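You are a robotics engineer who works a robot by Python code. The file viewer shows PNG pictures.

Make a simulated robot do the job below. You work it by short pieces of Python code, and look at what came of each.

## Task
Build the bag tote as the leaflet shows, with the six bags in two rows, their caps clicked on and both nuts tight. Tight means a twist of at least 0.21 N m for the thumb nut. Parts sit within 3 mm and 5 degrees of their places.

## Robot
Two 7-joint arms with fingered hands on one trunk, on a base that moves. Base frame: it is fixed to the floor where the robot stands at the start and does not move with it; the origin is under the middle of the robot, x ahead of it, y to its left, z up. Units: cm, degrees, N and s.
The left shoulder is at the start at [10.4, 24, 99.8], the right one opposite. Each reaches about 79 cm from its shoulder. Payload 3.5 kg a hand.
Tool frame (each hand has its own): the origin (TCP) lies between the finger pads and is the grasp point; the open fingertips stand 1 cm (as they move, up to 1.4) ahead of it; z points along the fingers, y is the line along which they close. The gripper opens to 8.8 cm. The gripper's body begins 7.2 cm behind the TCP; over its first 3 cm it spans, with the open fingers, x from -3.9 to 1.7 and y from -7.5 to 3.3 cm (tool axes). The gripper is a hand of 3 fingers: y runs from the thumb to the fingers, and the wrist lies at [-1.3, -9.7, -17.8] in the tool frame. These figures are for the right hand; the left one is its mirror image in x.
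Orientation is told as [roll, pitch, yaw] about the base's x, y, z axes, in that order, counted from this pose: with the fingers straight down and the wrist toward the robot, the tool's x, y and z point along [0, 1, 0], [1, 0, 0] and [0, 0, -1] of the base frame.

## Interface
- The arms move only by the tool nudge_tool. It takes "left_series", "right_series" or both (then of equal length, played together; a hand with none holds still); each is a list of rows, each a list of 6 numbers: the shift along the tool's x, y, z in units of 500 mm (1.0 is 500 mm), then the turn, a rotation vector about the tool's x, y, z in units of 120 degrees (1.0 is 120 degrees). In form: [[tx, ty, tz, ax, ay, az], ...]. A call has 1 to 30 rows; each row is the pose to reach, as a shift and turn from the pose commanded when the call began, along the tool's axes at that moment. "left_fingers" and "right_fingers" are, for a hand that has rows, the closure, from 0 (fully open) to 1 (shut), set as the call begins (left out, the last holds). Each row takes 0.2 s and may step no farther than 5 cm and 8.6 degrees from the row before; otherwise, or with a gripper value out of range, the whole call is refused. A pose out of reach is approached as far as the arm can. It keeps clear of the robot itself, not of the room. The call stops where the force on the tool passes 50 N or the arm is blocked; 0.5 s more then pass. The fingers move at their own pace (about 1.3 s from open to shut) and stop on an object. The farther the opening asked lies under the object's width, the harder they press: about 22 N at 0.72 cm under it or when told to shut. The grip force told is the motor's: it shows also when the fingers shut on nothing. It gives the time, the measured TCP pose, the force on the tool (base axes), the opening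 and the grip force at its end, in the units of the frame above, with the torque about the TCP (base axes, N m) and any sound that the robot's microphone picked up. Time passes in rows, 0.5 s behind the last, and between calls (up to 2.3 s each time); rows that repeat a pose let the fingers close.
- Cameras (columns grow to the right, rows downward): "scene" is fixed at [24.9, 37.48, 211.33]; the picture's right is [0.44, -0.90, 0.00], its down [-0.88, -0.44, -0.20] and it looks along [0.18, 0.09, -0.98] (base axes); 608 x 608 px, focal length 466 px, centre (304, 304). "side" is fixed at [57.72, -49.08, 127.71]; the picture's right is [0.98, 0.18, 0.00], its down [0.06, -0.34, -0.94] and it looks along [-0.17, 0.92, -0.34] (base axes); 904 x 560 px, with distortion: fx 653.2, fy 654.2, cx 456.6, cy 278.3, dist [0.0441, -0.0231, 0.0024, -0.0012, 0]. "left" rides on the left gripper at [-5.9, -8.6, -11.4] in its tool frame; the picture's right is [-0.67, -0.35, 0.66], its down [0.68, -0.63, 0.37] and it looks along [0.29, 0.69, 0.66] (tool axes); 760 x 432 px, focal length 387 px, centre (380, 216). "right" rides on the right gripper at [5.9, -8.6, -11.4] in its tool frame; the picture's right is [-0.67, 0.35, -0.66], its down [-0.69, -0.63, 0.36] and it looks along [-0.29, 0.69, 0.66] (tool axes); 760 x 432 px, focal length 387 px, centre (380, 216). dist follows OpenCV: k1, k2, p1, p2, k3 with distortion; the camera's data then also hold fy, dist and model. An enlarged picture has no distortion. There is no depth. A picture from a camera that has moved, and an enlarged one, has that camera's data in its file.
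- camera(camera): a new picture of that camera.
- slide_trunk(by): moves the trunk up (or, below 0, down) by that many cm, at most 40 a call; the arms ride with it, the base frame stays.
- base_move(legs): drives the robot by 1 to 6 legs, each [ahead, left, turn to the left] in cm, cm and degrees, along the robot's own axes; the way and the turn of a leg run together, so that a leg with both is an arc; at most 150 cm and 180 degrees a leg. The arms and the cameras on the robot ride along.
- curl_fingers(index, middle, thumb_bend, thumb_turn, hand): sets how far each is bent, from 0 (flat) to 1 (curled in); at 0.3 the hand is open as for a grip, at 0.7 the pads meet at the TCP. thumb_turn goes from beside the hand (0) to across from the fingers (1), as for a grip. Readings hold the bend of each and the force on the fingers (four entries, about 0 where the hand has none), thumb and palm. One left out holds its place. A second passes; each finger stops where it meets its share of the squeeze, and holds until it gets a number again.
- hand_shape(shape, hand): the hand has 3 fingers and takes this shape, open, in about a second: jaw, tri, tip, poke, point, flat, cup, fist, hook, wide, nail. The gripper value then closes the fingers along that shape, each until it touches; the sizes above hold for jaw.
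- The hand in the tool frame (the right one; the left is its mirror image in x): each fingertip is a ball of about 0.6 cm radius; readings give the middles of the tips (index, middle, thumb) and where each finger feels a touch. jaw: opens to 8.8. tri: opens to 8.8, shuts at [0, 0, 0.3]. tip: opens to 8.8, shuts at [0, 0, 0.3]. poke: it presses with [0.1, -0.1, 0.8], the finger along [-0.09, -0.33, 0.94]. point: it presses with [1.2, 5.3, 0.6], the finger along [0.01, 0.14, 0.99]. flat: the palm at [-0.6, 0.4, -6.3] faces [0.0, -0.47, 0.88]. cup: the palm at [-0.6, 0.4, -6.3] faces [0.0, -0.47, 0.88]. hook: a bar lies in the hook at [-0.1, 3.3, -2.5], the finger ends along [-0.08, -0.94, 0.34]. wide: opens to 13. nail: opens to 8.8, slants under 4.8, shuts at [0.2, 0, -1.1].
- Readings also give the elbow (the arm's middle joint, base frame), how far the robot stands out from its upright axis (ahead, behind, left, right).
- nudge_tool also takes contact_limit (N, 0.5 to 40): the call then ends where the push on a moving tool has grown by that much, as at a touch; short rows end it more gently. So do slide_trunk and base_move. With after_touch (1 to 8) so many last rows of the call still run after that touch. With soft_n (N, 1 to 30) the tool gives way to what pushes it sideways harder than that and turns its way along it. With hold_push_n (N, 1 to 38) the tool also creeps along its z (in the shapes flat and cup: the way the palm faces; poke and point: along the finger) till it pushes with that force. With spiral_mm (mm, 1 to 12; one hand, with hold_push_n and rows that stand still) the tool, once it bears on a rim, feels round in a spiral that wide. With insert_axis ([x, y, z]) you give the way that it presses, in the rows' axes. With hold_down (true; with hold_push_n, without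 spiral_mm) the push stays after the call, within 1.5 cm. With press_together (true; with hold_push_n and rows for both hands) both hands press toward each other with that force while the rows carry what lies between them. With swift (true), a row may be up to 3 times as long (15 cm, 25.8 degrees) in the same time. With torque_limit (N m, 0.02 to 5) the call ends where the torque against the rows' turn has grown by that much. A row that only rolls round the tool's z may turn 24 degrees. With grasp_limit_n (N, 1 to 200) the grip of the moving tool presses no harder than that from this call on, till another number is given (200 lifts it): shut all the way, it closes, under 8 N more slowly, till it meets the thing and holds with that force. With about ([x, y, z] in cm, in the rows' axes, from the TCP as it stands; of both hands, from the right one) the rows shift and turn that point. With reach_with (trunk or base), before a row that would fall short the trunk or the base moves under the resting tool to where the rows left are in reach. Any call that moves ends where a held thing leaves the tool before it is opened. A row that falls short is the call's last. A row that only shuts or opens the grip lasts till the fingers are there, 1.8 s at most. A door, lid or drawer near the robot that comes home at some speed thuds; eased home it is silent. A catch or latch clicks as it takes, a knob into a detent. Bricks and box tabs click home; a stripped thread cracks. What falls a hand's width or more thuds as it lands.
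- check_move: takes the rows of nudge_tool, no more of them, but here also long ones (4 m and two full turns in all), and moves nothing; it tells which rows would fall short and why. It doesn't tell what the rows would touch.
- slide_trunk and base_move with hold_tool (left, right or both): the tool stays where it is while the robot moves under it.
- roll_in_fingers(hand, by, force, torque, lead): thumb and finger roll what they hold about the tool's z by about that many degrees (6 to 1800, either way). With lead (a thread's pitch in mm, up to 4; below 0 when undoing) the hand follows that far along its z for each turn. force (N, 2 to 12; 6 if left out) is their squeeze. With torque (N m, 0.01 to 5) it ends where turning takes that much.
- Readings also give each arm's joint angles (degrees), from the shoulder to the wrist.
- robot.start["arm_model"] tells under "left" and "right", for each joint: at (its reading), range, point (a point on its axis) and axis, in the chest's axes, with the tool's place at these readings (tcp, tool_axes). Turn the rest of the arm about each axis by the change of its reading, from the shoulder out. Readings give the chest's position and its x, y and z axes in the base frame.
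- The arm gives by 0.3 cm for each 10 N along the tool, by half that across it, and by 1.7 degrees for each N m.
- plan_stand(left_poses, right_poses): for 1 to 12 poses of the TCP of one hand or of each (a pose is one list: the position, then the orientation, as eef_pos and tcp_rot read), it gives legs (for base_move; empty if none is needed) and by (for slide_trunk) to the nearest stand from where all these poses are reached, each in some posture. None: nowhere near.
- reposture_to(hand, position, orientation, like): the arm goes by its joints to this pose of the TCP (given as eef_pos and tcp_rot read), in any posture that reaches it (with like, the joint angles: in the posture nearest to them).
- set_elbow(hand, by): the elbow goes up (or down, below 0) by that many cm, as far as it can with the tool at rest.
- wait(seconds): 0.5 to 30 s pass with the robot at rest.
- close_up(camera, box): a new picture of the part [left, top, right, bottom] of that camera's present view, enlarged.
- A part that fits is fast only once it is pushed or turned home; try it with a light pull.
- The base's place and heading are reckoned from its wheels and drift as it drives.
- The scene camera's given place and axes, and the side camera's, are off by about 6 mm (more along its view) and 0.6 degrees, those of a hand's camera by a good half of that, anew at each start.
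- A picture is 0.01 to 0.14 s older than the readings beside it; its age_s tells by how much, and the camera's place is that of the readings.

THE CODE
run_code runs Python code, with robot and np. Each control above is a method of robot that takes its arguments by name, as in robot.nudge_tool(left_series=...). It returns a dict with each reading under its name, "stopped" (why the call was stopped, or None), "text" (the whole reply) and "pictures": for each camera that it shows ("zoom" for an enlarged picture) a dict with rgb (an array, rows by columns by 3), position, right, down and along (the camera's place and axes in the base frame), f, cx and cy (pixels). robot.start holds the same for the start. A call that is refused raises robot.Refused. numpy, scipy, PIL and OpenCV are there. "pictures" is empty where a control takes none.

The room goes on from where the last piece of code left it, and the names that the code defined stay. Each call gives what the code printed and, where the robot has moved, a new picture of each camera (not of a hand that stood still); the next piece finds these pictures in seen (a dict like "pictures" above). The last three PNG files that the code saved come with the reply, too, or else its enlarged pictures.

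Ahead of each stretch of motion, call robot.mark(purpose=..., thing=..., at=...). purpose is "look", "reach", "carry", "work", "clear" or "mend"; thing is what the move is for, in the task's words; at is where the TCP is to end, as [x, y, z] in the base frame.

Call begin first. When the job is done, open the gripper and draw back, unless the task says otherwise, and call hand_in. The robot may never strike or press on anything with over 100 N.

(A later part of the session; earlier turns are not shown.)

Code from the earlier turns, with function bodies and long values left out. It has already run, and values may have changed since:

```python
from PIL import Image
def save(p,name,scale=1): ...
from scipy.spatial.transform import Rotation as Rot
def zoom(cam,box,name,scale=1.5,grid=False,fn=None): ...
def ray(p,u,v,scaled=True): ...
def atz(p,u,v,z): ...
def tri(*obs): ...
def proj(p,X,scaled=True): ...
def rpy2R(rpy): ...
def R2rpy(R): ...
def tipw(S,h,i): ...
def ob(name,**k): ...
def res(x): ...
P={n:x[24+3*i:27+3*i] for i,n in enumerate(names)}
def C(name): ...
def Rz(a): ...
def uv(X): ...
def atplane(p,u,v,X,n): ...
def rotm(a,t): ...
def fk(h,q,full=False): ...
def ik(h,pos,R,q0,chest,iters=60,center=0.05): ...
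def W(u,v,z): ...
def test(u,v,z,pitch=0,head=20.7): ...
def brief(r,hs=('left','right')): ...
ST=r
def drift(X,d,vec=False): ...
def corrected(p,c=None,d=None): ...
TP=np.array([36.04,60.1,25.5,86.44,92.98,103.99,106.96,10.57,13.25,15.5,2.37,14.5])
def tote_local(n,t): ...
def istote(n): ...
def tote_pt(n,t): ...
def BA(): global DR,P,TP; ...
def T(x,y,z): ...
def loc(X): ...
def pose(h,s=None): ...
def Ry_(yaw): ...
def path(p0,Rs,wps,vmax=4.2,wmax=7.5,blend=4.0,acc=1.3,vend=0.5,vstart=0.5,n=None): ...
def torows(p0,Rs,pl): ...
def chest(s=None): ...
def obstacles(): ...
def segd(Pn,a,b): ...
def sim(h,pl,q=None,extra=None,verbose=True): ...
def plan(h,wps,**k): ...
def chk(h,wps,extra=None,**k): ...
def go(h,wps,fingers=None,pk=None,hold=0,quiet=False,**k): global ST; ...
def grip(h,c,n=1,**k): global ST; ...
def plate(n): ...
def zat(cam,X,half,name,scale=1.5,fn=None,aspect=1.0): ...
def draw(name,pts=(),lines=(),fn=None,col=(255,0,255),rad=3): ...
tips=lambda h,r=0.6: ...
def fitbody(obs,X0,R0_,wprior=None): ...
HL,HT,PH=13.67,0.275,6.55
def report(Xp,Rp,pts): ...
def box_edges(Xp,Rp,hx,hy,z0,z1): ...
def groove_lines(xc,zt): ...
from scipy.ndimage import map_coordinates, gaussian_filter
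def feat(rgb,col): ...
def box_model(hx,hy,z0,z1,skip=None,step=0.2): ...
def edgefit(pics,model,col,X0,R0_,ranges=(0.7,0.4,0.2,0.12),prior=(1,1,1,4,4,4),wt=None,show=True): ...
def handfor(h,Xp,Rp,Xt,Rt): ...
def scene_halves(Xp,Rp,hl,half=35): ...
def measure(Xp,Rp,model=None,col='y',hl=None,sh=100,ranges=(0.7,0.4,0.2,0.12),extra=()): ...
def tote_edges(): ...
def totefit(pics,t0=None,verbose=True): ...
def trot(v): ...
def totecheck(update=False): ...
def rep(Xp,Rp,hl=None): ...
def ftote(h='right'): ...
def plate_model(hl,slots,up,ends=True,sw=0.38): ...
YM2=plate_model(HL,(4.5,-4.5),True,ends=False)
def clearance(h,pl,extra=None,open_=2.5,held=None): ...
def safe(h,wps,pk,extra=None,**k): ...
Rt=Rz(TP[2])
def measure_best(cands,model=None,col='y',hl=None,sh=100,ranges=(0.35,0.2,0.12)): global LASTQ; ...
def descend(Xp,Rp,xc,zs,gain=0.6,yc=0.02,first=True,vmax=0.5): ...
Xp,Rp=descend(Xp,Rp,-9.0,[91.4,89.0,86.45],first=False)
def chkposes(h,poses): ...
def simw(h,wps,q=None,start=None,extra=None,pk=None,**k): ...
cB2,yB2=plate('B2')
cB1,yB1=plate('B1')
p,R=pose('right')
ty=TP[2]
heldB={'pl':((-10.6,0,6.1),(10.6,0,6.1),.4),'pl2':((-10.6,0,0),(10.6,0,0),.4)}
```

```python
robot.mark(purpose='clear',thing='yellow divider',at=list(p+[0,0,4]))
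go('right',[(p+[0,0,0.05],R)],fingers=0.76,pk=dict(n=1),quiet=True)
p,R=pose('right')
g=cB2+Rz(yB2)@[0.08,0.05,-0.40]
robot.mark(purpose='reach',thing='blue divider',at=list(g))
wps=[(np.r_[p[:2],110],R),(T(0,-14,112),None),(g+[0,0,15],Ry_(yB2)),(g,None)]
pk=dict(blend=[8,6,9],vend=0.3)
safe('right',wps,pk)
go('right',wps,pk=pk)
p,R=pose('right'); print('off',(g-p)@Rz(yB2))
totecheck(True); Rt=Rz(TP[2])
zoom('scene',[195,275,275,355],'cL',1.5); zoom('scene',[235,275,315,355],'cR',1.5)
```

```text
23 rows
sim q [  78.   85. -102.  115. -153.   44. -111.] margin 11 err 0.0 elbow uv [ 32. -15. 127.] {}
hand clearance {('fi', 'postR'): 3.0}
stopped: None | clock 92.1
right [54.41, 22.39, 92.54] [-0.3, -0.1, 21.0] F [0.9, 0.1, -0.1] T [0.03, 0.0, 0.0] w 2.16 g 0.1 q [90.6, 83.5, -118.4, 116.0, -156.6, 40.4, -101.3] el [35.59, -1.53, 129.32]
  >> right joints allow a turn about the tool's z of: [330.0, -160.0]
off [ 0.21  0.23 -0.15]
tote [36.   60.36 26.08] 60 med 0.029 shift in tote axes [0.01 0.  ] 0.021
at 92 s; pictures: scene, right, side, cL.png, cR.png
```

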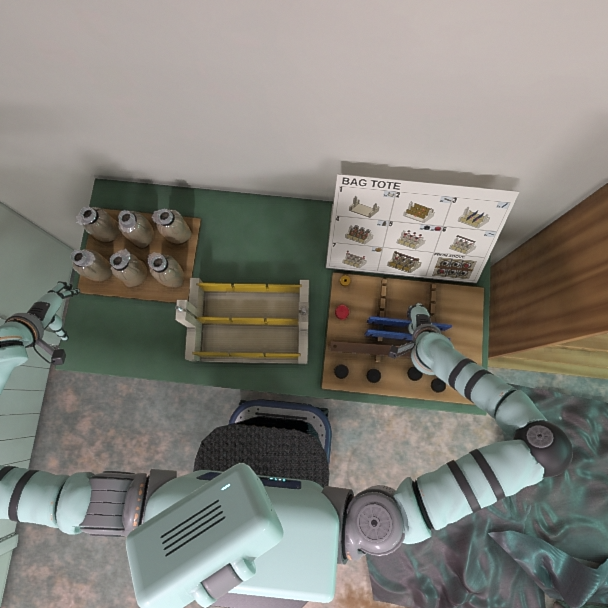

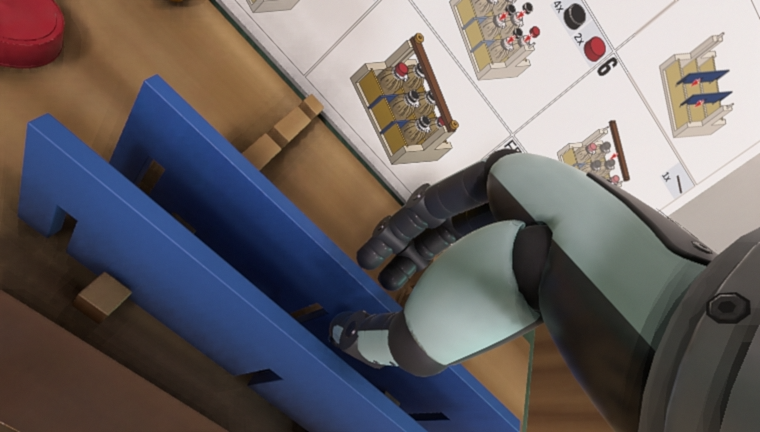

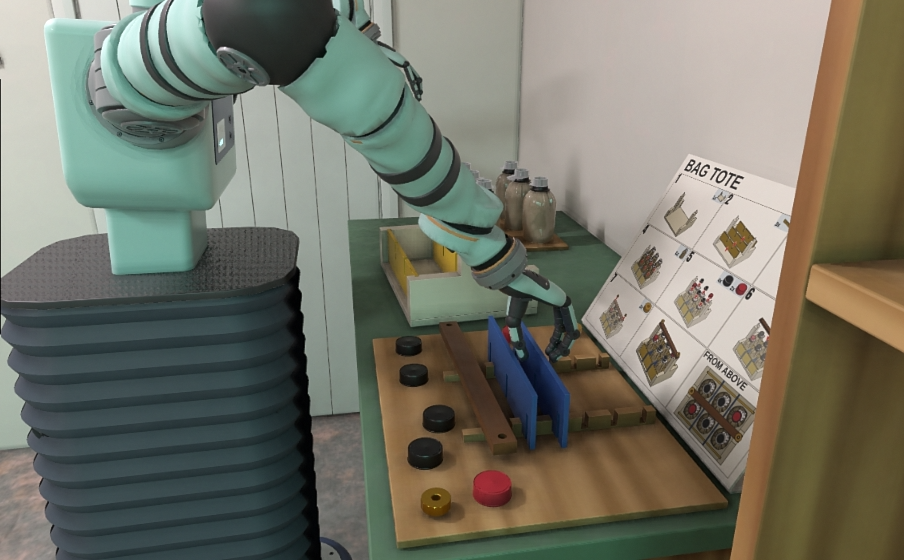

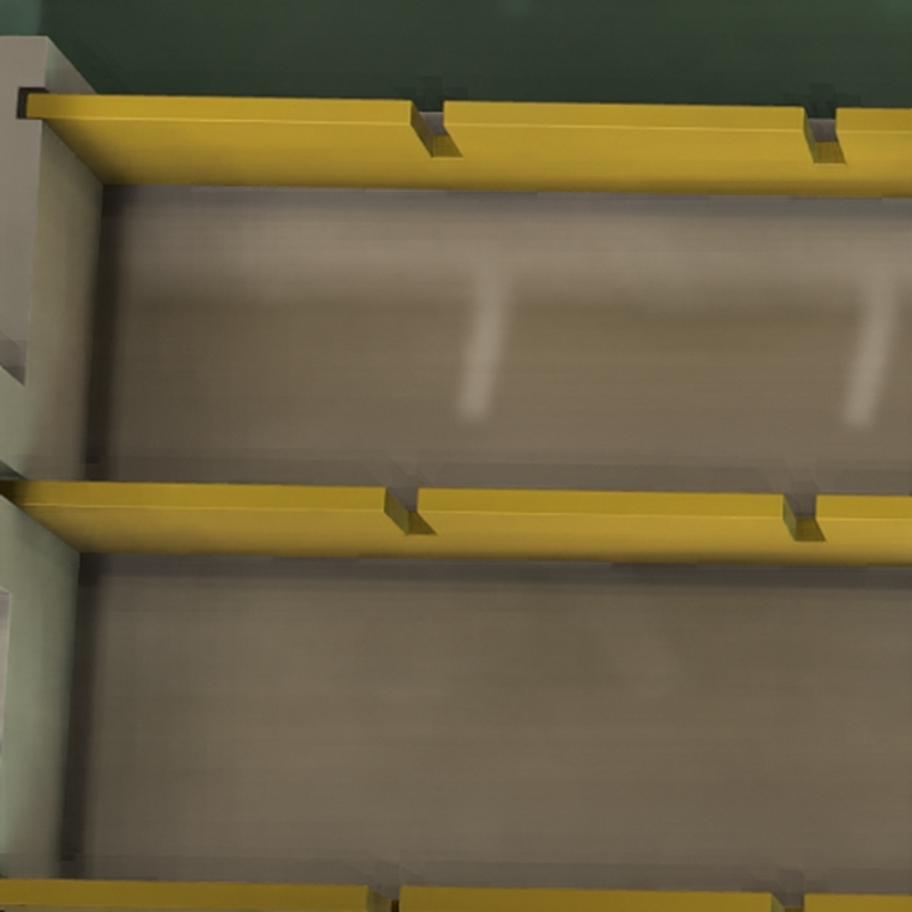

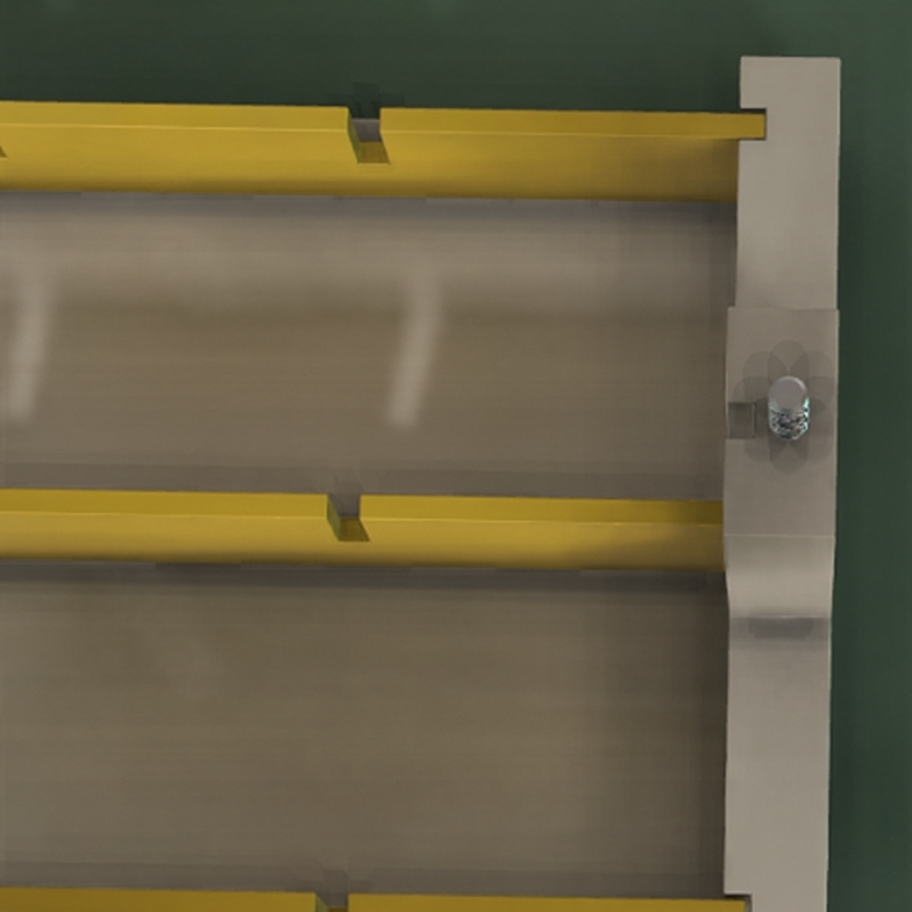

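```python
def prof(pic,A,B,n=400):
    q=C(pic); t=np.linspace(0,1,n); U=proj(q,A+t[:,None]*(B-A),False); im=gaussian_filter(q['rgb'].astype(float),(.6,.6,0))
    return t,np.stack([map_coordinates(im[...,c],[U[:,1]-.5,U[:,0]-.5],order=1) for c in range(3)],1)
def crossings(pic,A,B,col):
    t,pr=prof(pic,A,B); f=feat(pr,col); out=[]; L=np.linalg.norm(B-A); k=int(0.09/L*400)
    for j in np.where(np.sign(f[:-1])!=np.sign(f[1:]))[0]:
        if j-k<0 or j+k>=400: continue
        a,b=pr[j-k],pr[j+k]; w=(pr[j-k:j+k+1]-a)@(b-a)/((b-a)@(b-a)); c=np.where((w[:-1]<.5)&(w[1:]>=.5))[0][0]
        out.append(loc(A+t[j-k+c]*(B-A)))
    return out
def slots():
    out={}
    for xc in(9,0,-9):
        for yc in(4.5,-4.5):
            zat('scene',T(xc,yc,92),25,'cs',fn=False); r={}
            xs=[c[0] for y in(yc-1.3,yc+1.3) for c in crossings('cs',T(xc+.8,y,93.04),T(xc-.1,y,93.04),'y')[:1]]
            xb=[c[0] for y in(yc-1.3,yc+1.3) for c in crossings('cs',T(xc-.9,y,86.5),T(xc+.2,y,86.5),'y')[:1]]
            xt=np.mean(xs)-HT; ys=[c[1] for c in crossings('cs',T(xt+.17,yc-.9,93.04),T(xt+.17,yc+.9,93.04),'y')]
            print(xc,yc,'top x',round(xt,3),'bottom x',round(np.mean(xb)+HT,3),'slot',np.round(ys,3),'centre',round((ys[0]+ys[-1])/2,3)); out[xc,yc]=(xt,np.mean(xb)+HT,(ys[0]+ys[-1])/2)
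    return out
SL=slots()
# blue slots, from the hand camera and the first side pictures
zoom('right',[0,60,480,432],'rB',1.8)['ep']=2
```

```text
9 4.5 top x 8.964 bottom x 8.942 slot [4.03 4.75] centre 4.389
9 -4.5 top x 8.949 bottom x 8.924 slot [-4.97 -4.25] centre -4.611
0 4.5 top x -0.058 bottom x 0.285 slot [4.19 4.91] centre 4.552
0 -4.5 top x -0.073 bottom x 0.202 slot [-4.83 -4.11] centre -4.466
numpy/_core/fromnumeric.py:3860: RuntimeWarning: Mean of empty slice.
  return _methods._mean(a, axis=axis, dtype=dtype,
numpy/_core/_methods.py:144: RuntimeWarning: invalid value encountered in scalar divide
  ret = ret.dtype.type(ret / rcount)
-9 4.5 top x -9.059 bottom x nan slot [4.15 4.88] centre 4.516
-9 -4.5 top x -9.07 bottom x -8.889 slot [-4.86 -4.18] centre -4.518
at 92 s; pictures: rB.png
```

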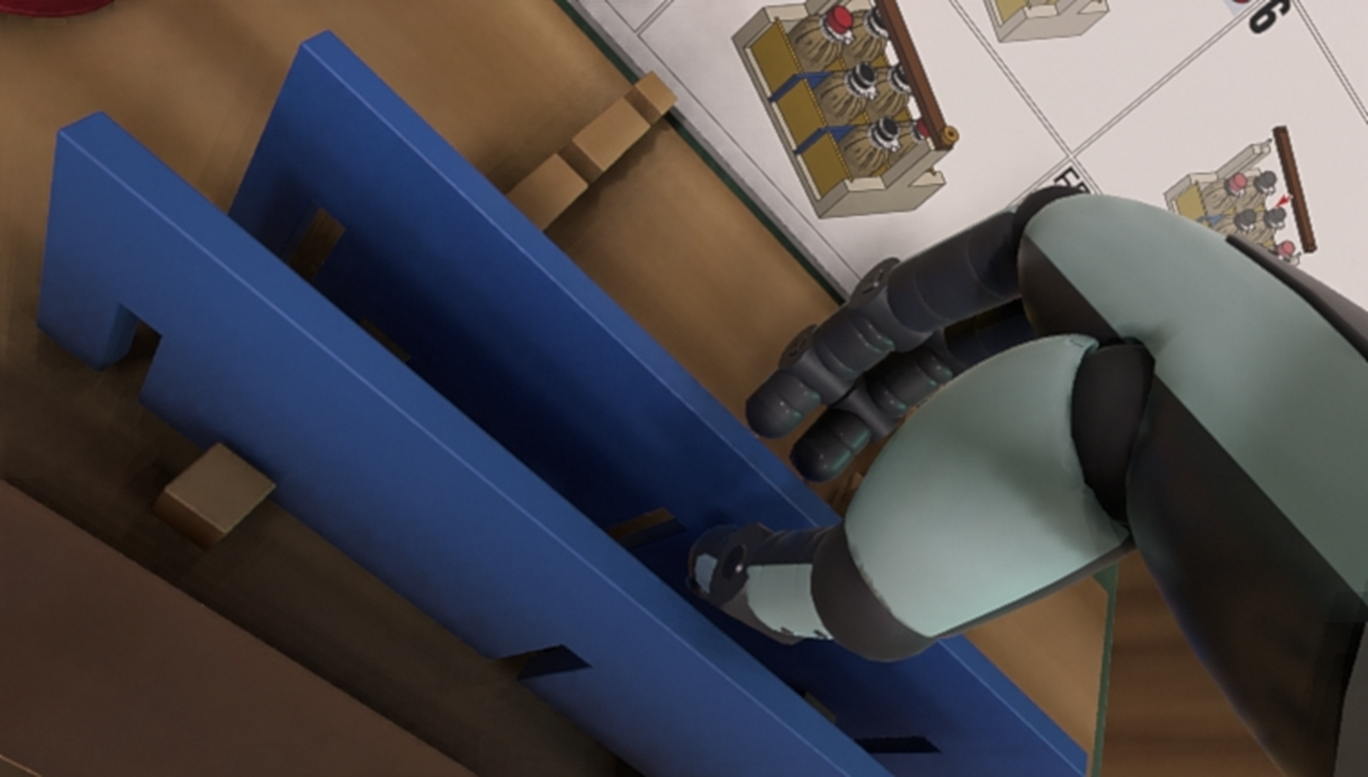

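```python
p,R=pose('right')
go('right',[(p+0.75*(g-p),R)],fingers=1.0,pk=dict(n=1),hold=4); print(ST['right_fingertips'],ST['right_finger forces'])
assert ST['right_gripper_force']>15
p0,Rg=pose('right'); off=p0[2]-86.25; ty=TP[2]
Rh=Ry_(ty-90-2)@Rot.from_rotvec(np.radians([-4.5,0,0])).as_matrix()
print('pre-lean check (tool z in tote axes)',Rh[:,2]@Rt,'yellow case',(trot([0,-4.5,0])@Ry_(ty))[:,2]@Rt)
Rh=trot([-4.5,0,0])@Ry_(ty-90-2); print(Rh[:,2]@Rt)
hov=T(-0.06,-4.5,95.5+off)
wps=[(p0+[0,0,3.5],Rg),(np.r_[p0[:2],104+off],Ry_(ty-12)),(T(3,-24,110.2+off),Ry_(ty-50)),(T(0,-4.5,110.2+off),Rh),(hov,None)]
pk=dict(blend=[1,7,7,4.5],vmax=3.8,vstart=0.3,acc=0.9)
safe('right',wps,pk,held=heldB,open_=0)
print(robot.check_move(right_series=plan('right',wps,**pk)[1])['text'])
```

```text
stopped: None | clock 94.2
right [54.53, 22.87, 92.44] [-0.4, -0.1, 20.9] F [0.9, -0.3, 0.4] T [0.02, 0.02, 0.02] w 0.11 g 21.9 q [90.3, 82.7, -118.1, 115.6, -156.7, 40.6, -100.9] el [35.52, -1.02, 129.07]
  >> right joints allow a turn about the tool's z of: [330.0, -160.0]
[[0.61, 0.52, 0.28], [-0.71, 0.54, 0.32], [0.1, -0.65, 0.15]] [13.4, 8.1, 0.1, 0.0, 21.5, 0.1]
pre-lean check (tool z in tote axes) [-0.   -0.08 -1.  ] yellow case [ 0.08 -0.   -1.  ]
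[-0.   -0.08 -1.  ]
24 rows
sim q [ 119.   -0. -114.   62. -105.  122.  -63.] margin 10 err 0.0 elbow uv [ 42.  27. 131.] {}
hand clearance {('pl', 'postR'): 3.0}
every row is in reach
right fingertips at the last pose, as now bent (base frame): [[38.8, 55.9, 101.6], [37.6, 55.3, 101.6], [37.8, 56.8, 101.6]]
at 94 s; pictures: scene, right, side
```

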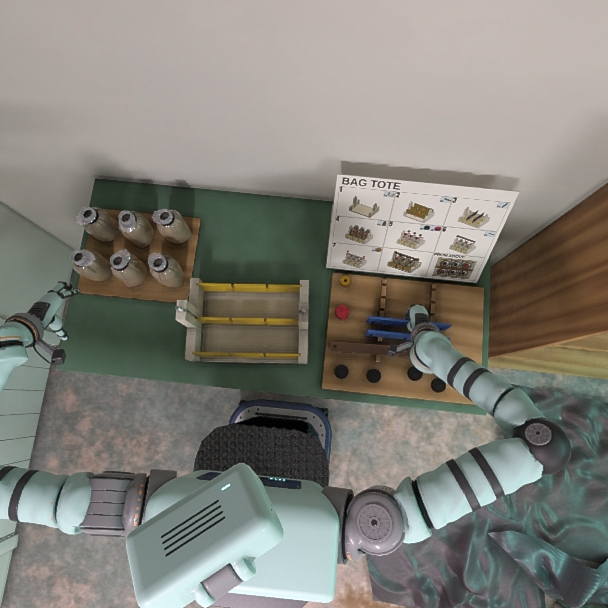

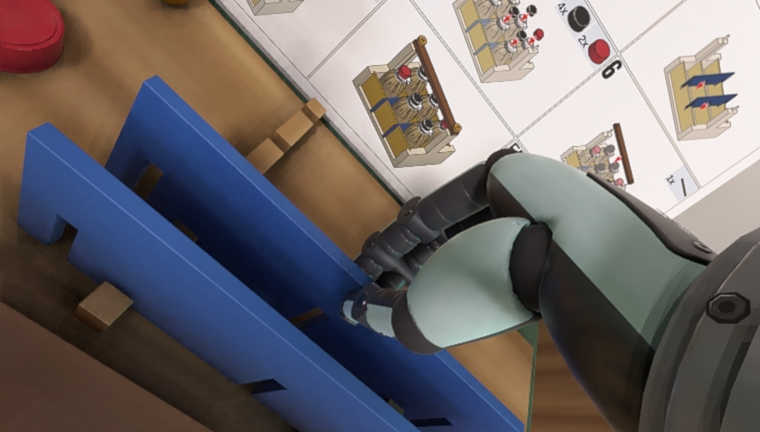

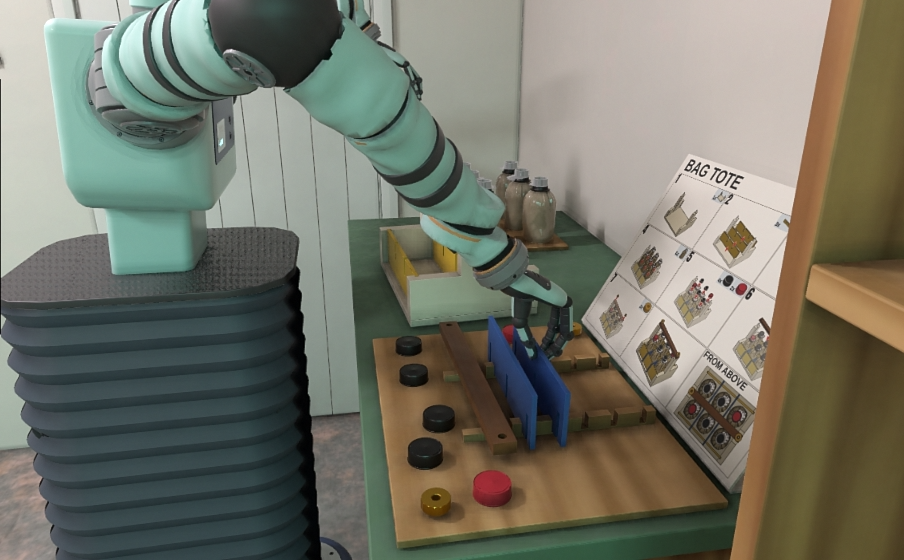

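```python
robot.mark(purpose='carry',thing='blue divider',at=list(T(0,-4.5,94.0)))
go('right',wps,pk=pk)
BLH=10.55
BM=plate_model(BLH,(9,0,-9),False,sw=0.375)
RB=Rz(TP[2]-90)   # plate x across it (tote -y), plate y along tote +x
def repB(Xp,Rp,R0_=None):
    rv=np.degrees(Rot.from_matrix(Rz(-TP[2])@Rp@Rz(90)).as_rotvec())
    print('rot',rv,'bottom back',loc(Xp+Rp@[0,9,0]),'front',loc(Xp+Rp@[0,-9,0]),'| web back',loc(Xp+Rp@[0,9,3.3]),'front',loc(Xp+Rp@[0,-9,3.3]),'hand',loc(pose('right')[0]))
Xp,Rp=measure_best([(T(0,-4.5,95.5),trot([a,0,0])@RB) for a in(0,-3,3)],model=BM,col='b',hl=BLH,sh=90,ranges=(0.8,0.4,0.2,0.12)); repB(Xp,Rp)
for n in('cA','cB','sA'): draw(n,[],box_edges(Xp,Rp,HT,BLH,0,PH))
```

```text
stopped: None | clock 100.4
right [38.2, 56.27, 102.09] [-0.1, -4.2, -65.6] F [0.2, -0.1, 0.3] T [0.01, -0.01, -0.01] w 0.04 g 22.3 q [114.2, 3.6, -105.6, 65.0, -118.4, 130.3, -65.2] el [32.09, 38.69, 130.16]
  >> right joints allow a turn about the tool's z of: [220.0, -150.0]
best 242 [('cA', 83, 0.008), ('cB', 72, 0.016), ('sA', 234, 0.015)]
rot [-0.88 -1.51 -2.53] bottom back [ 9.36 -5.   96.21] front [-8.62 -4.21 95.73] | web back [ 9.28 -4.95 99.51] front [-8.7  -4.16 99.02] hand [  0.18  -4.64 102.09]
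at 100 s; pictures: scene, right, side, cA.png, cB.png, sA.png
```

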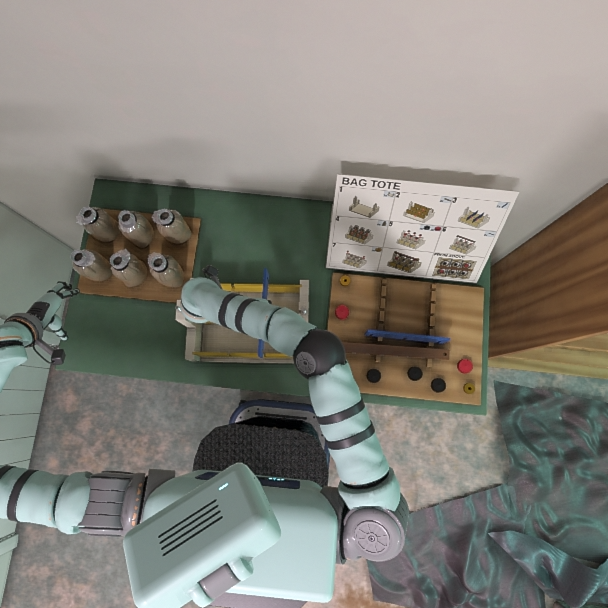

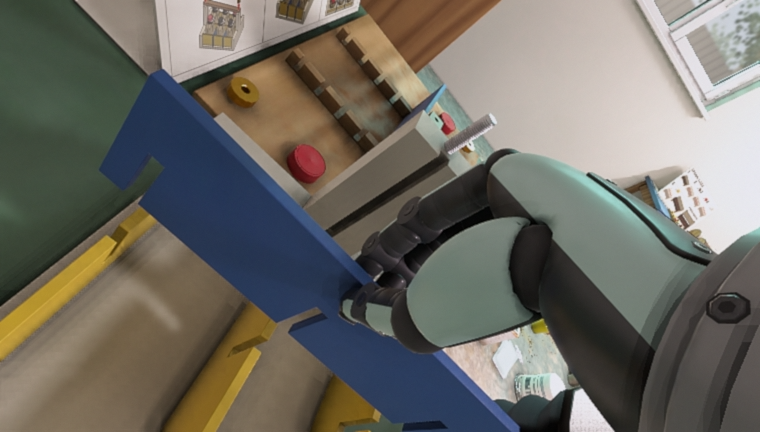

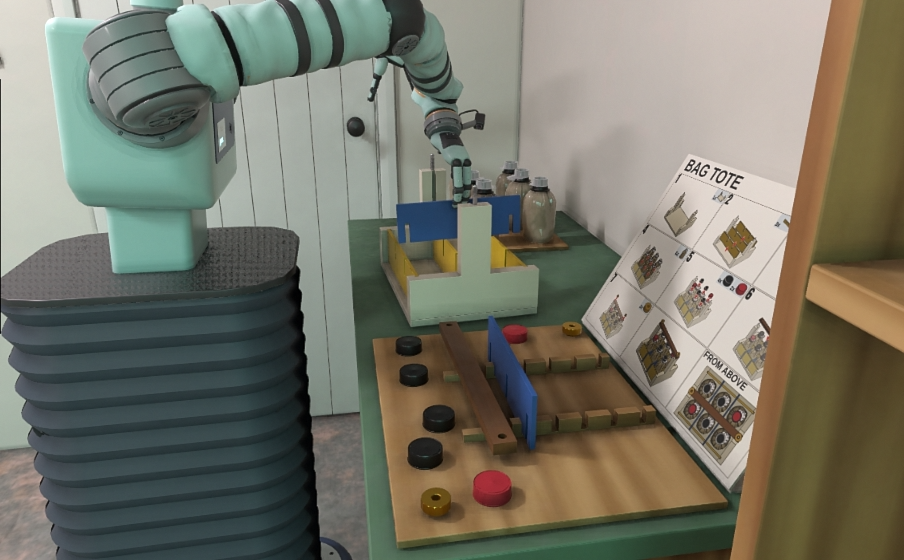

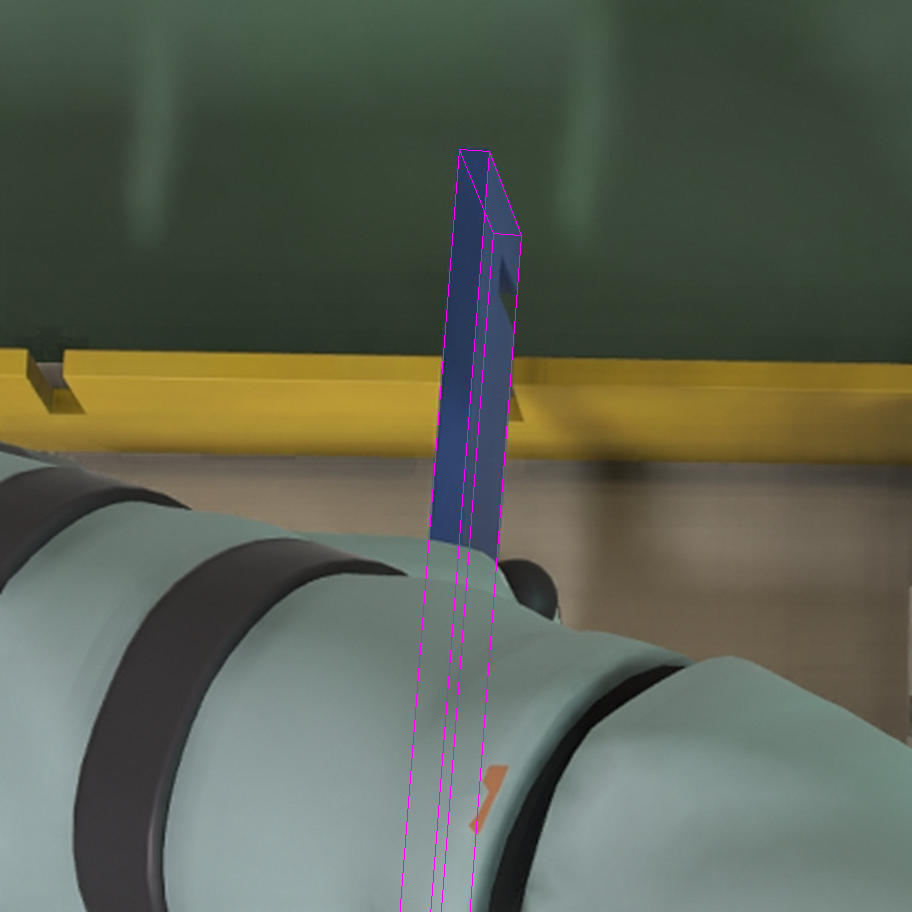

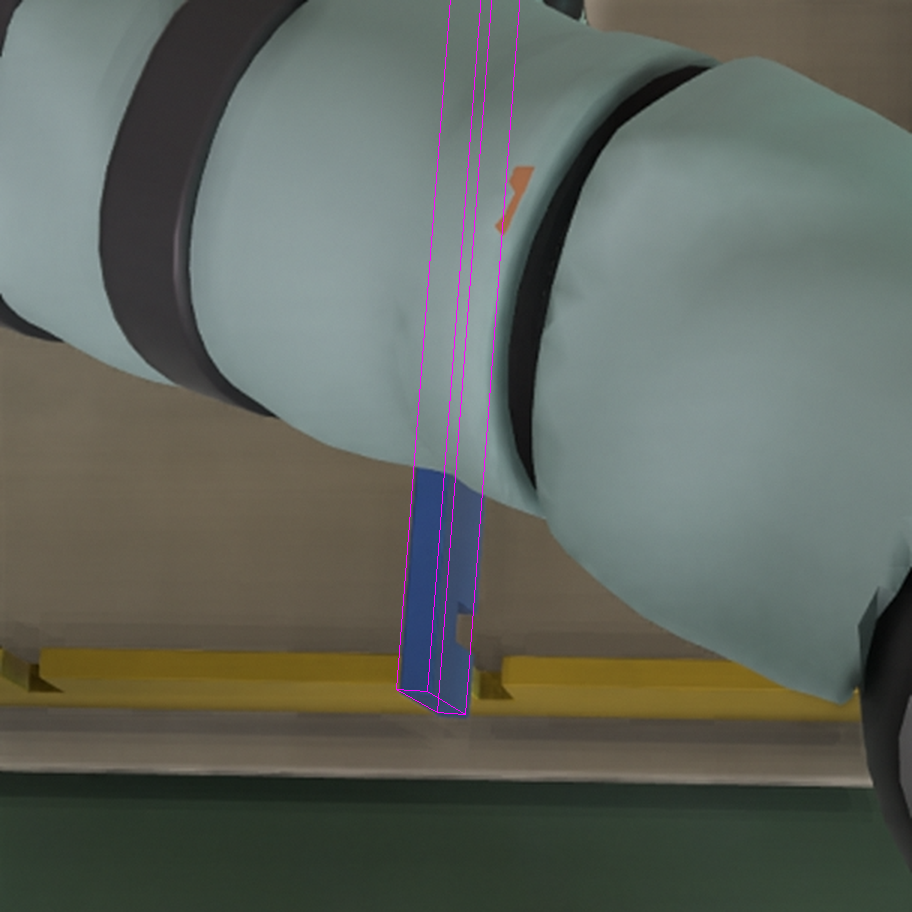

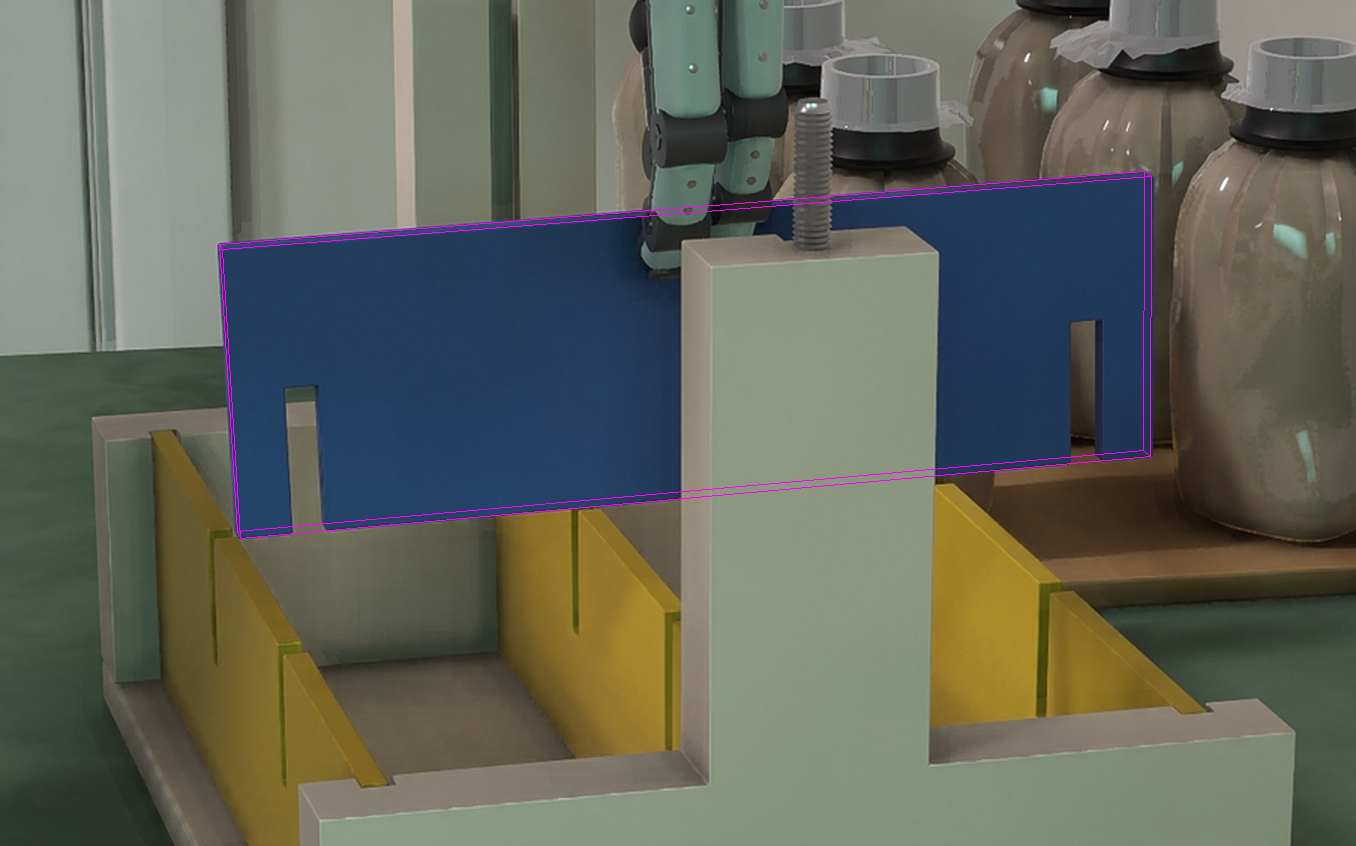

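```python
BX,BY,BYAW=-0.06,-4.515,-0.3
RtB=trot([0,0,BYAW])@RB
def measB(z,by=None):
    by=BY if by is None else by
    X,R=measure_best([(T(BX,by,z),trot([0,a,0])@RtB) for a in(0,-1.5,1.5)],model=BM,col='b',hl=BLH,sh=90,ranges=(0.4,0.2,0.12)); repB(X,R); print('   F',ftote(),ST['stopped'],ST['clock']); return X,R
a=handfor('right',Xp,Rp,T(BX,BY,95.1),RtB); b=handfor('right',Xp,Rp,T(BX,BY,93.6),RtB)
go('right',[a,b],pk=dict(vmax=1.0,wmax=2.0,vend=0.2,acc=0.5,blend=0.4),quiet=True)
Xp,Rp=measB(93.6)
e=np.abs(loc(Xp)[:2]-[BX,BY]).max()
if e<0.3:
    z=loc(Xp)[2]
    a=handfor('right',Xp,Rp,T(BX,BY,z-0.15),RtB); b=handfor('right',Xp,Rp,T(BX,BY,90.25),RtB)
    go('right',[a,b],pk=dict(vmax=0.5,vend=0.2,vstart=0.15,acc=0.2,blend=0),contact_limit=3,quiet=True)
    Xp,Rp=measB(z+pose('right')[0][2]-a[0][2]-0.15)
for n in('cA','cB','sA'): draw(n,[],box_edges(Xp,Rp,HT,BLH,0,PH))
```

```text
best 248 [('cA', 76, 0.013), ('cB', 75, 0.014), ('sA', 232, 0.013)]
rot [-0.3   0.85 -1.2 ] bottom back [ 8.65 -4.73 93.28] front [-9.35 -4.35 93.54] | web back [ 8.7  -4.71 96.58] front [-9.3  -4.34 96.84] hand [-0.32 -4.7  99.55]
   F [-0.13 -0.27 -0.1 ] None 101.9
best 13 [('cA', 29, 0.042), ('cB', 52, 0.024), ('sA', 42, 0.043)]
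rot [2.09 3.41 0.73] bottom back [ 9.01 -4.33 90.75] front [-8.95 -4.58 91.81] | web back [ 9.21 -4.45 94.04] front [-8.76 -4.7  95.1 ] hand [-0.27 -4.8  97.71]
   F [-0.67  0.22  1.  ] stopped in row 7 (right hand): the force on the tool changed by as much as was asked; the commanded pose now lies on the row's line, as far along as the tool got 103.7
at 104 s; pictures: scene, right, side, cA.png, cB.png, sA.png
```

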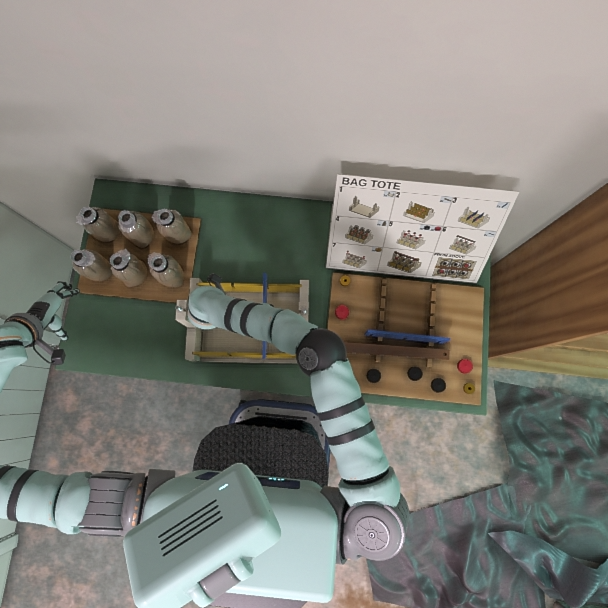

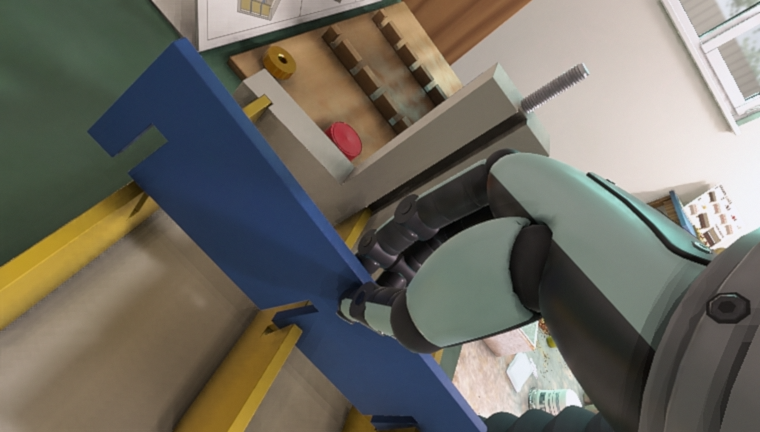

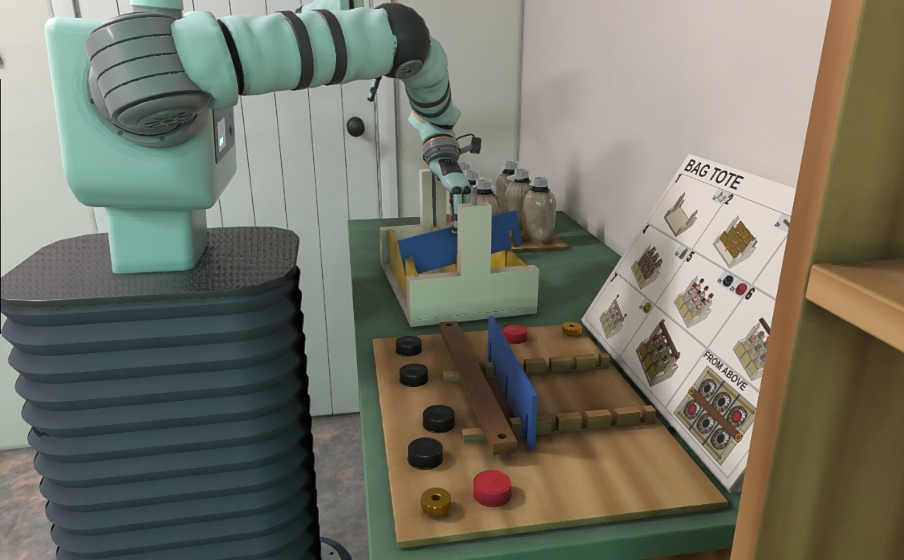

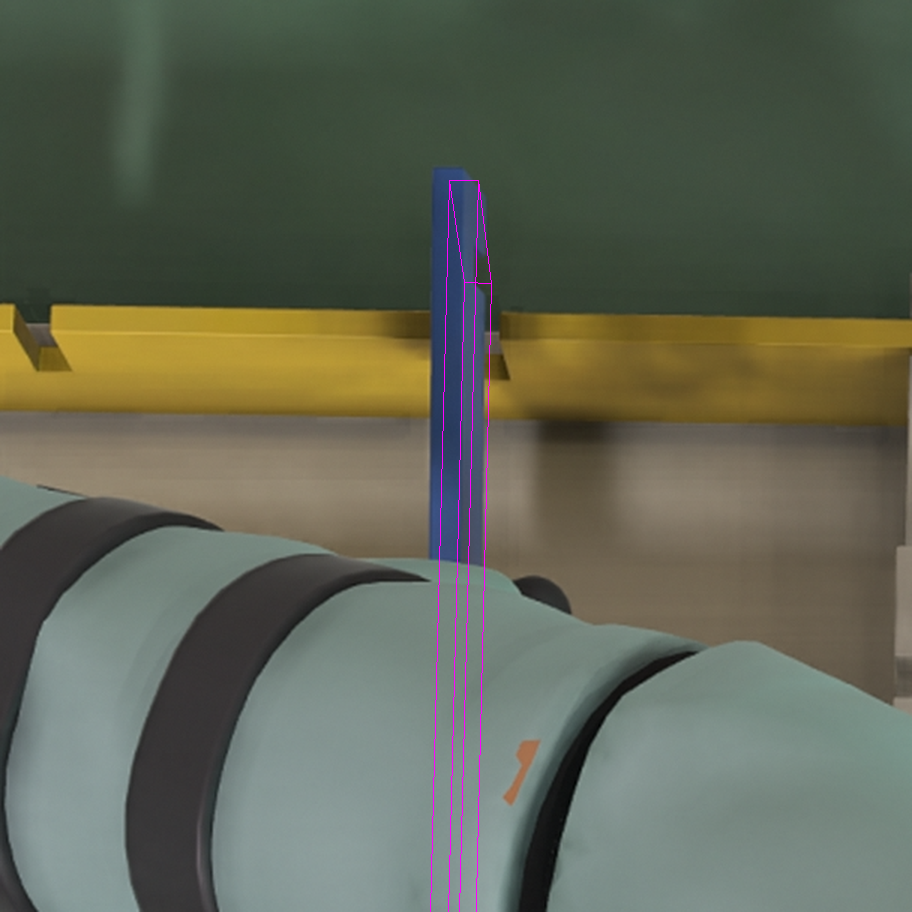

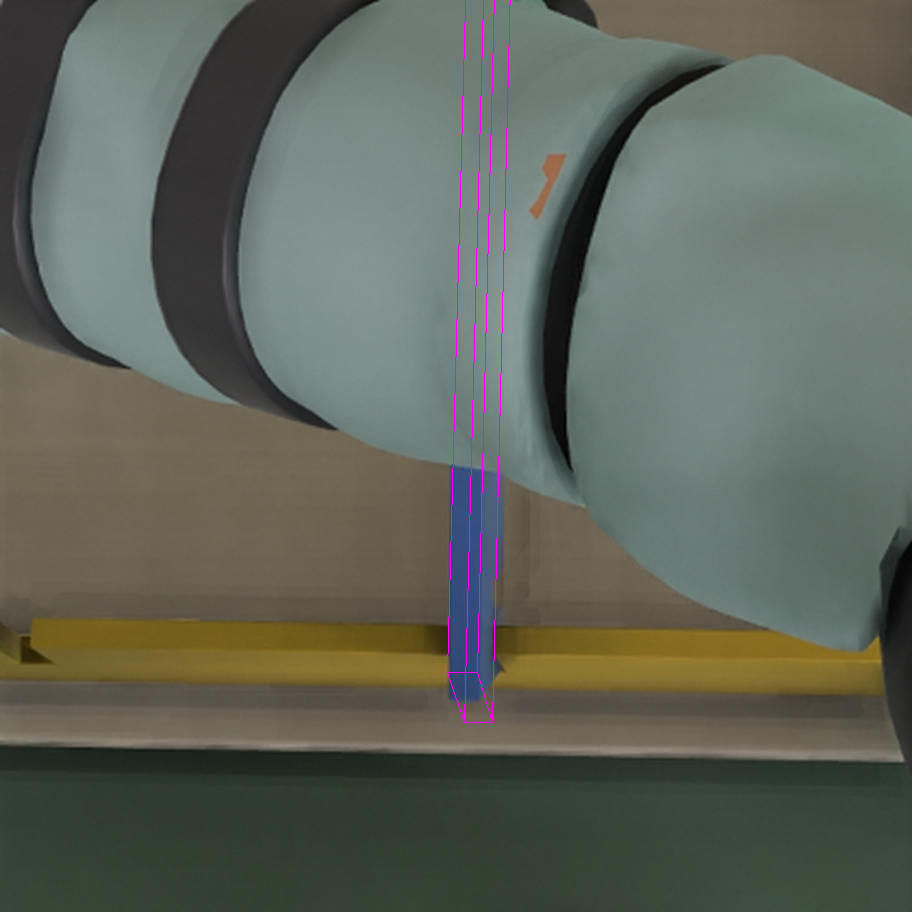

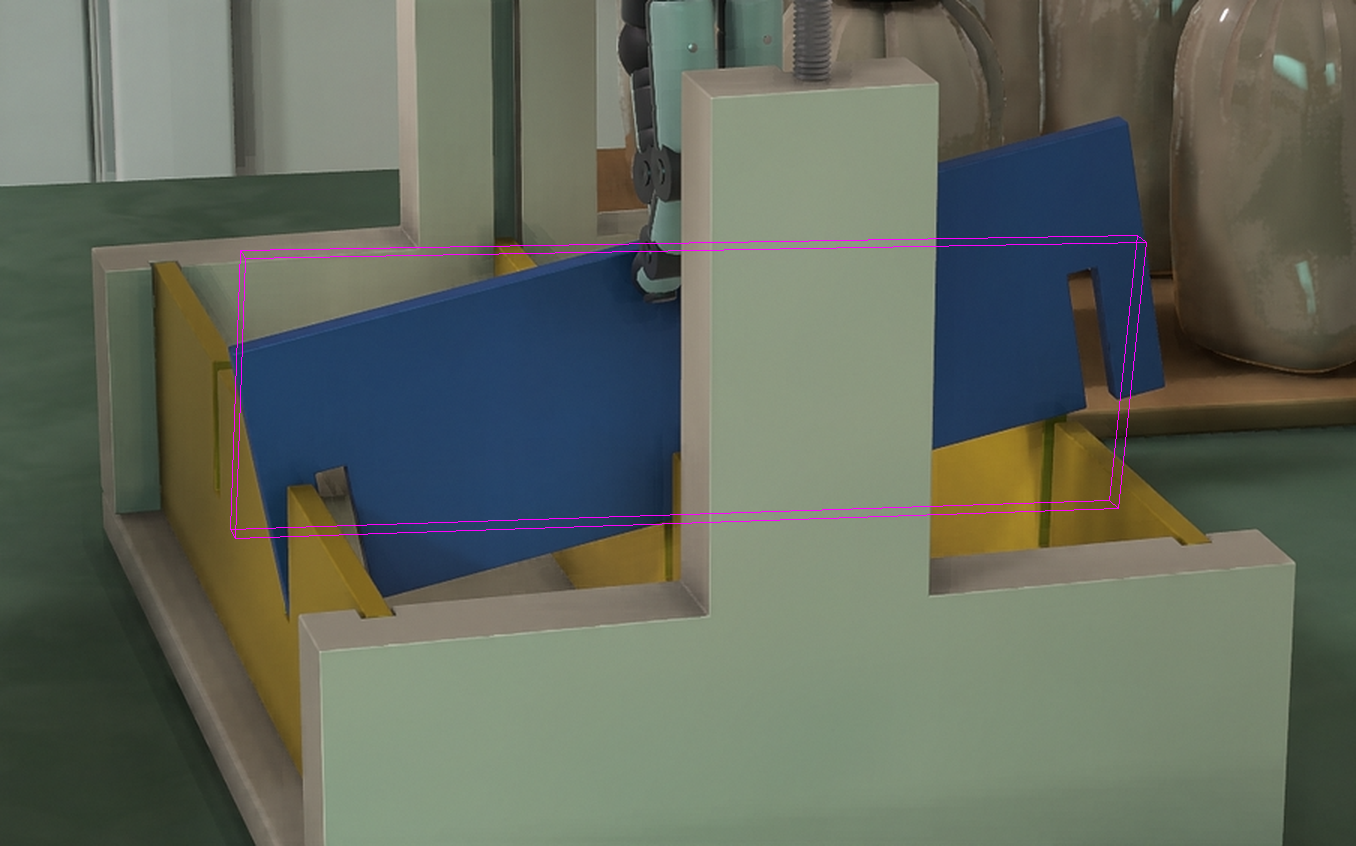

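```python
Xp,Rp=measure_best([(T(0.8,-4.4,91.6),trot([0,a,0.8])@RB) for a in(-9,-11)],model=BM,col='b',hl=BLH,sh=90,ranges=(0.7,0.4,0.2,0.12)); repB(Xp,Rp)
print(ST['right_tcp_rot'],ST['right_fingertips'],ST['right_finger forces']); print('grip',loc(Xp+Rp@[0,0,5.9]))
totecheck()
for n in('cA','sA'): draw(n,[],box_edges(Xp,Rp,HT,BLH,0,PH))
zoom('right',[60,100,360,400],'rB',1.6)['ep']=2
```

```text
best 205 [('cA', 76, 0.012), ('cB', 45, 0.02), ('sA', 183, 0.011)]
rot [  0.78 -10.37   0.63] bottom back [10.04 -4.41 93.31] front [-7.67 -4.58 90.07] | web back [ 9.45 -4.46 96.56] front [-8.26 -4.63 93.32] hand [-0.27 -4.8  97.71]
[-0.4, -3.0, -62.8] [[0.79, 0.49, 0.28], [-0.78, 0.56, 0.25], [0.22, -0.64, 0.23]] [13.9, 7.4, 0.0, 0.0, 21.4, 0.0]
grip [ 0.13 -4.58 97.49]
tote [35.99 60.37 26.06] 90 med 0.022 shift in tote axes [-0.    0.01] -0.018
at 104 s; pictures: cA.png, sA.png, rB.png
```

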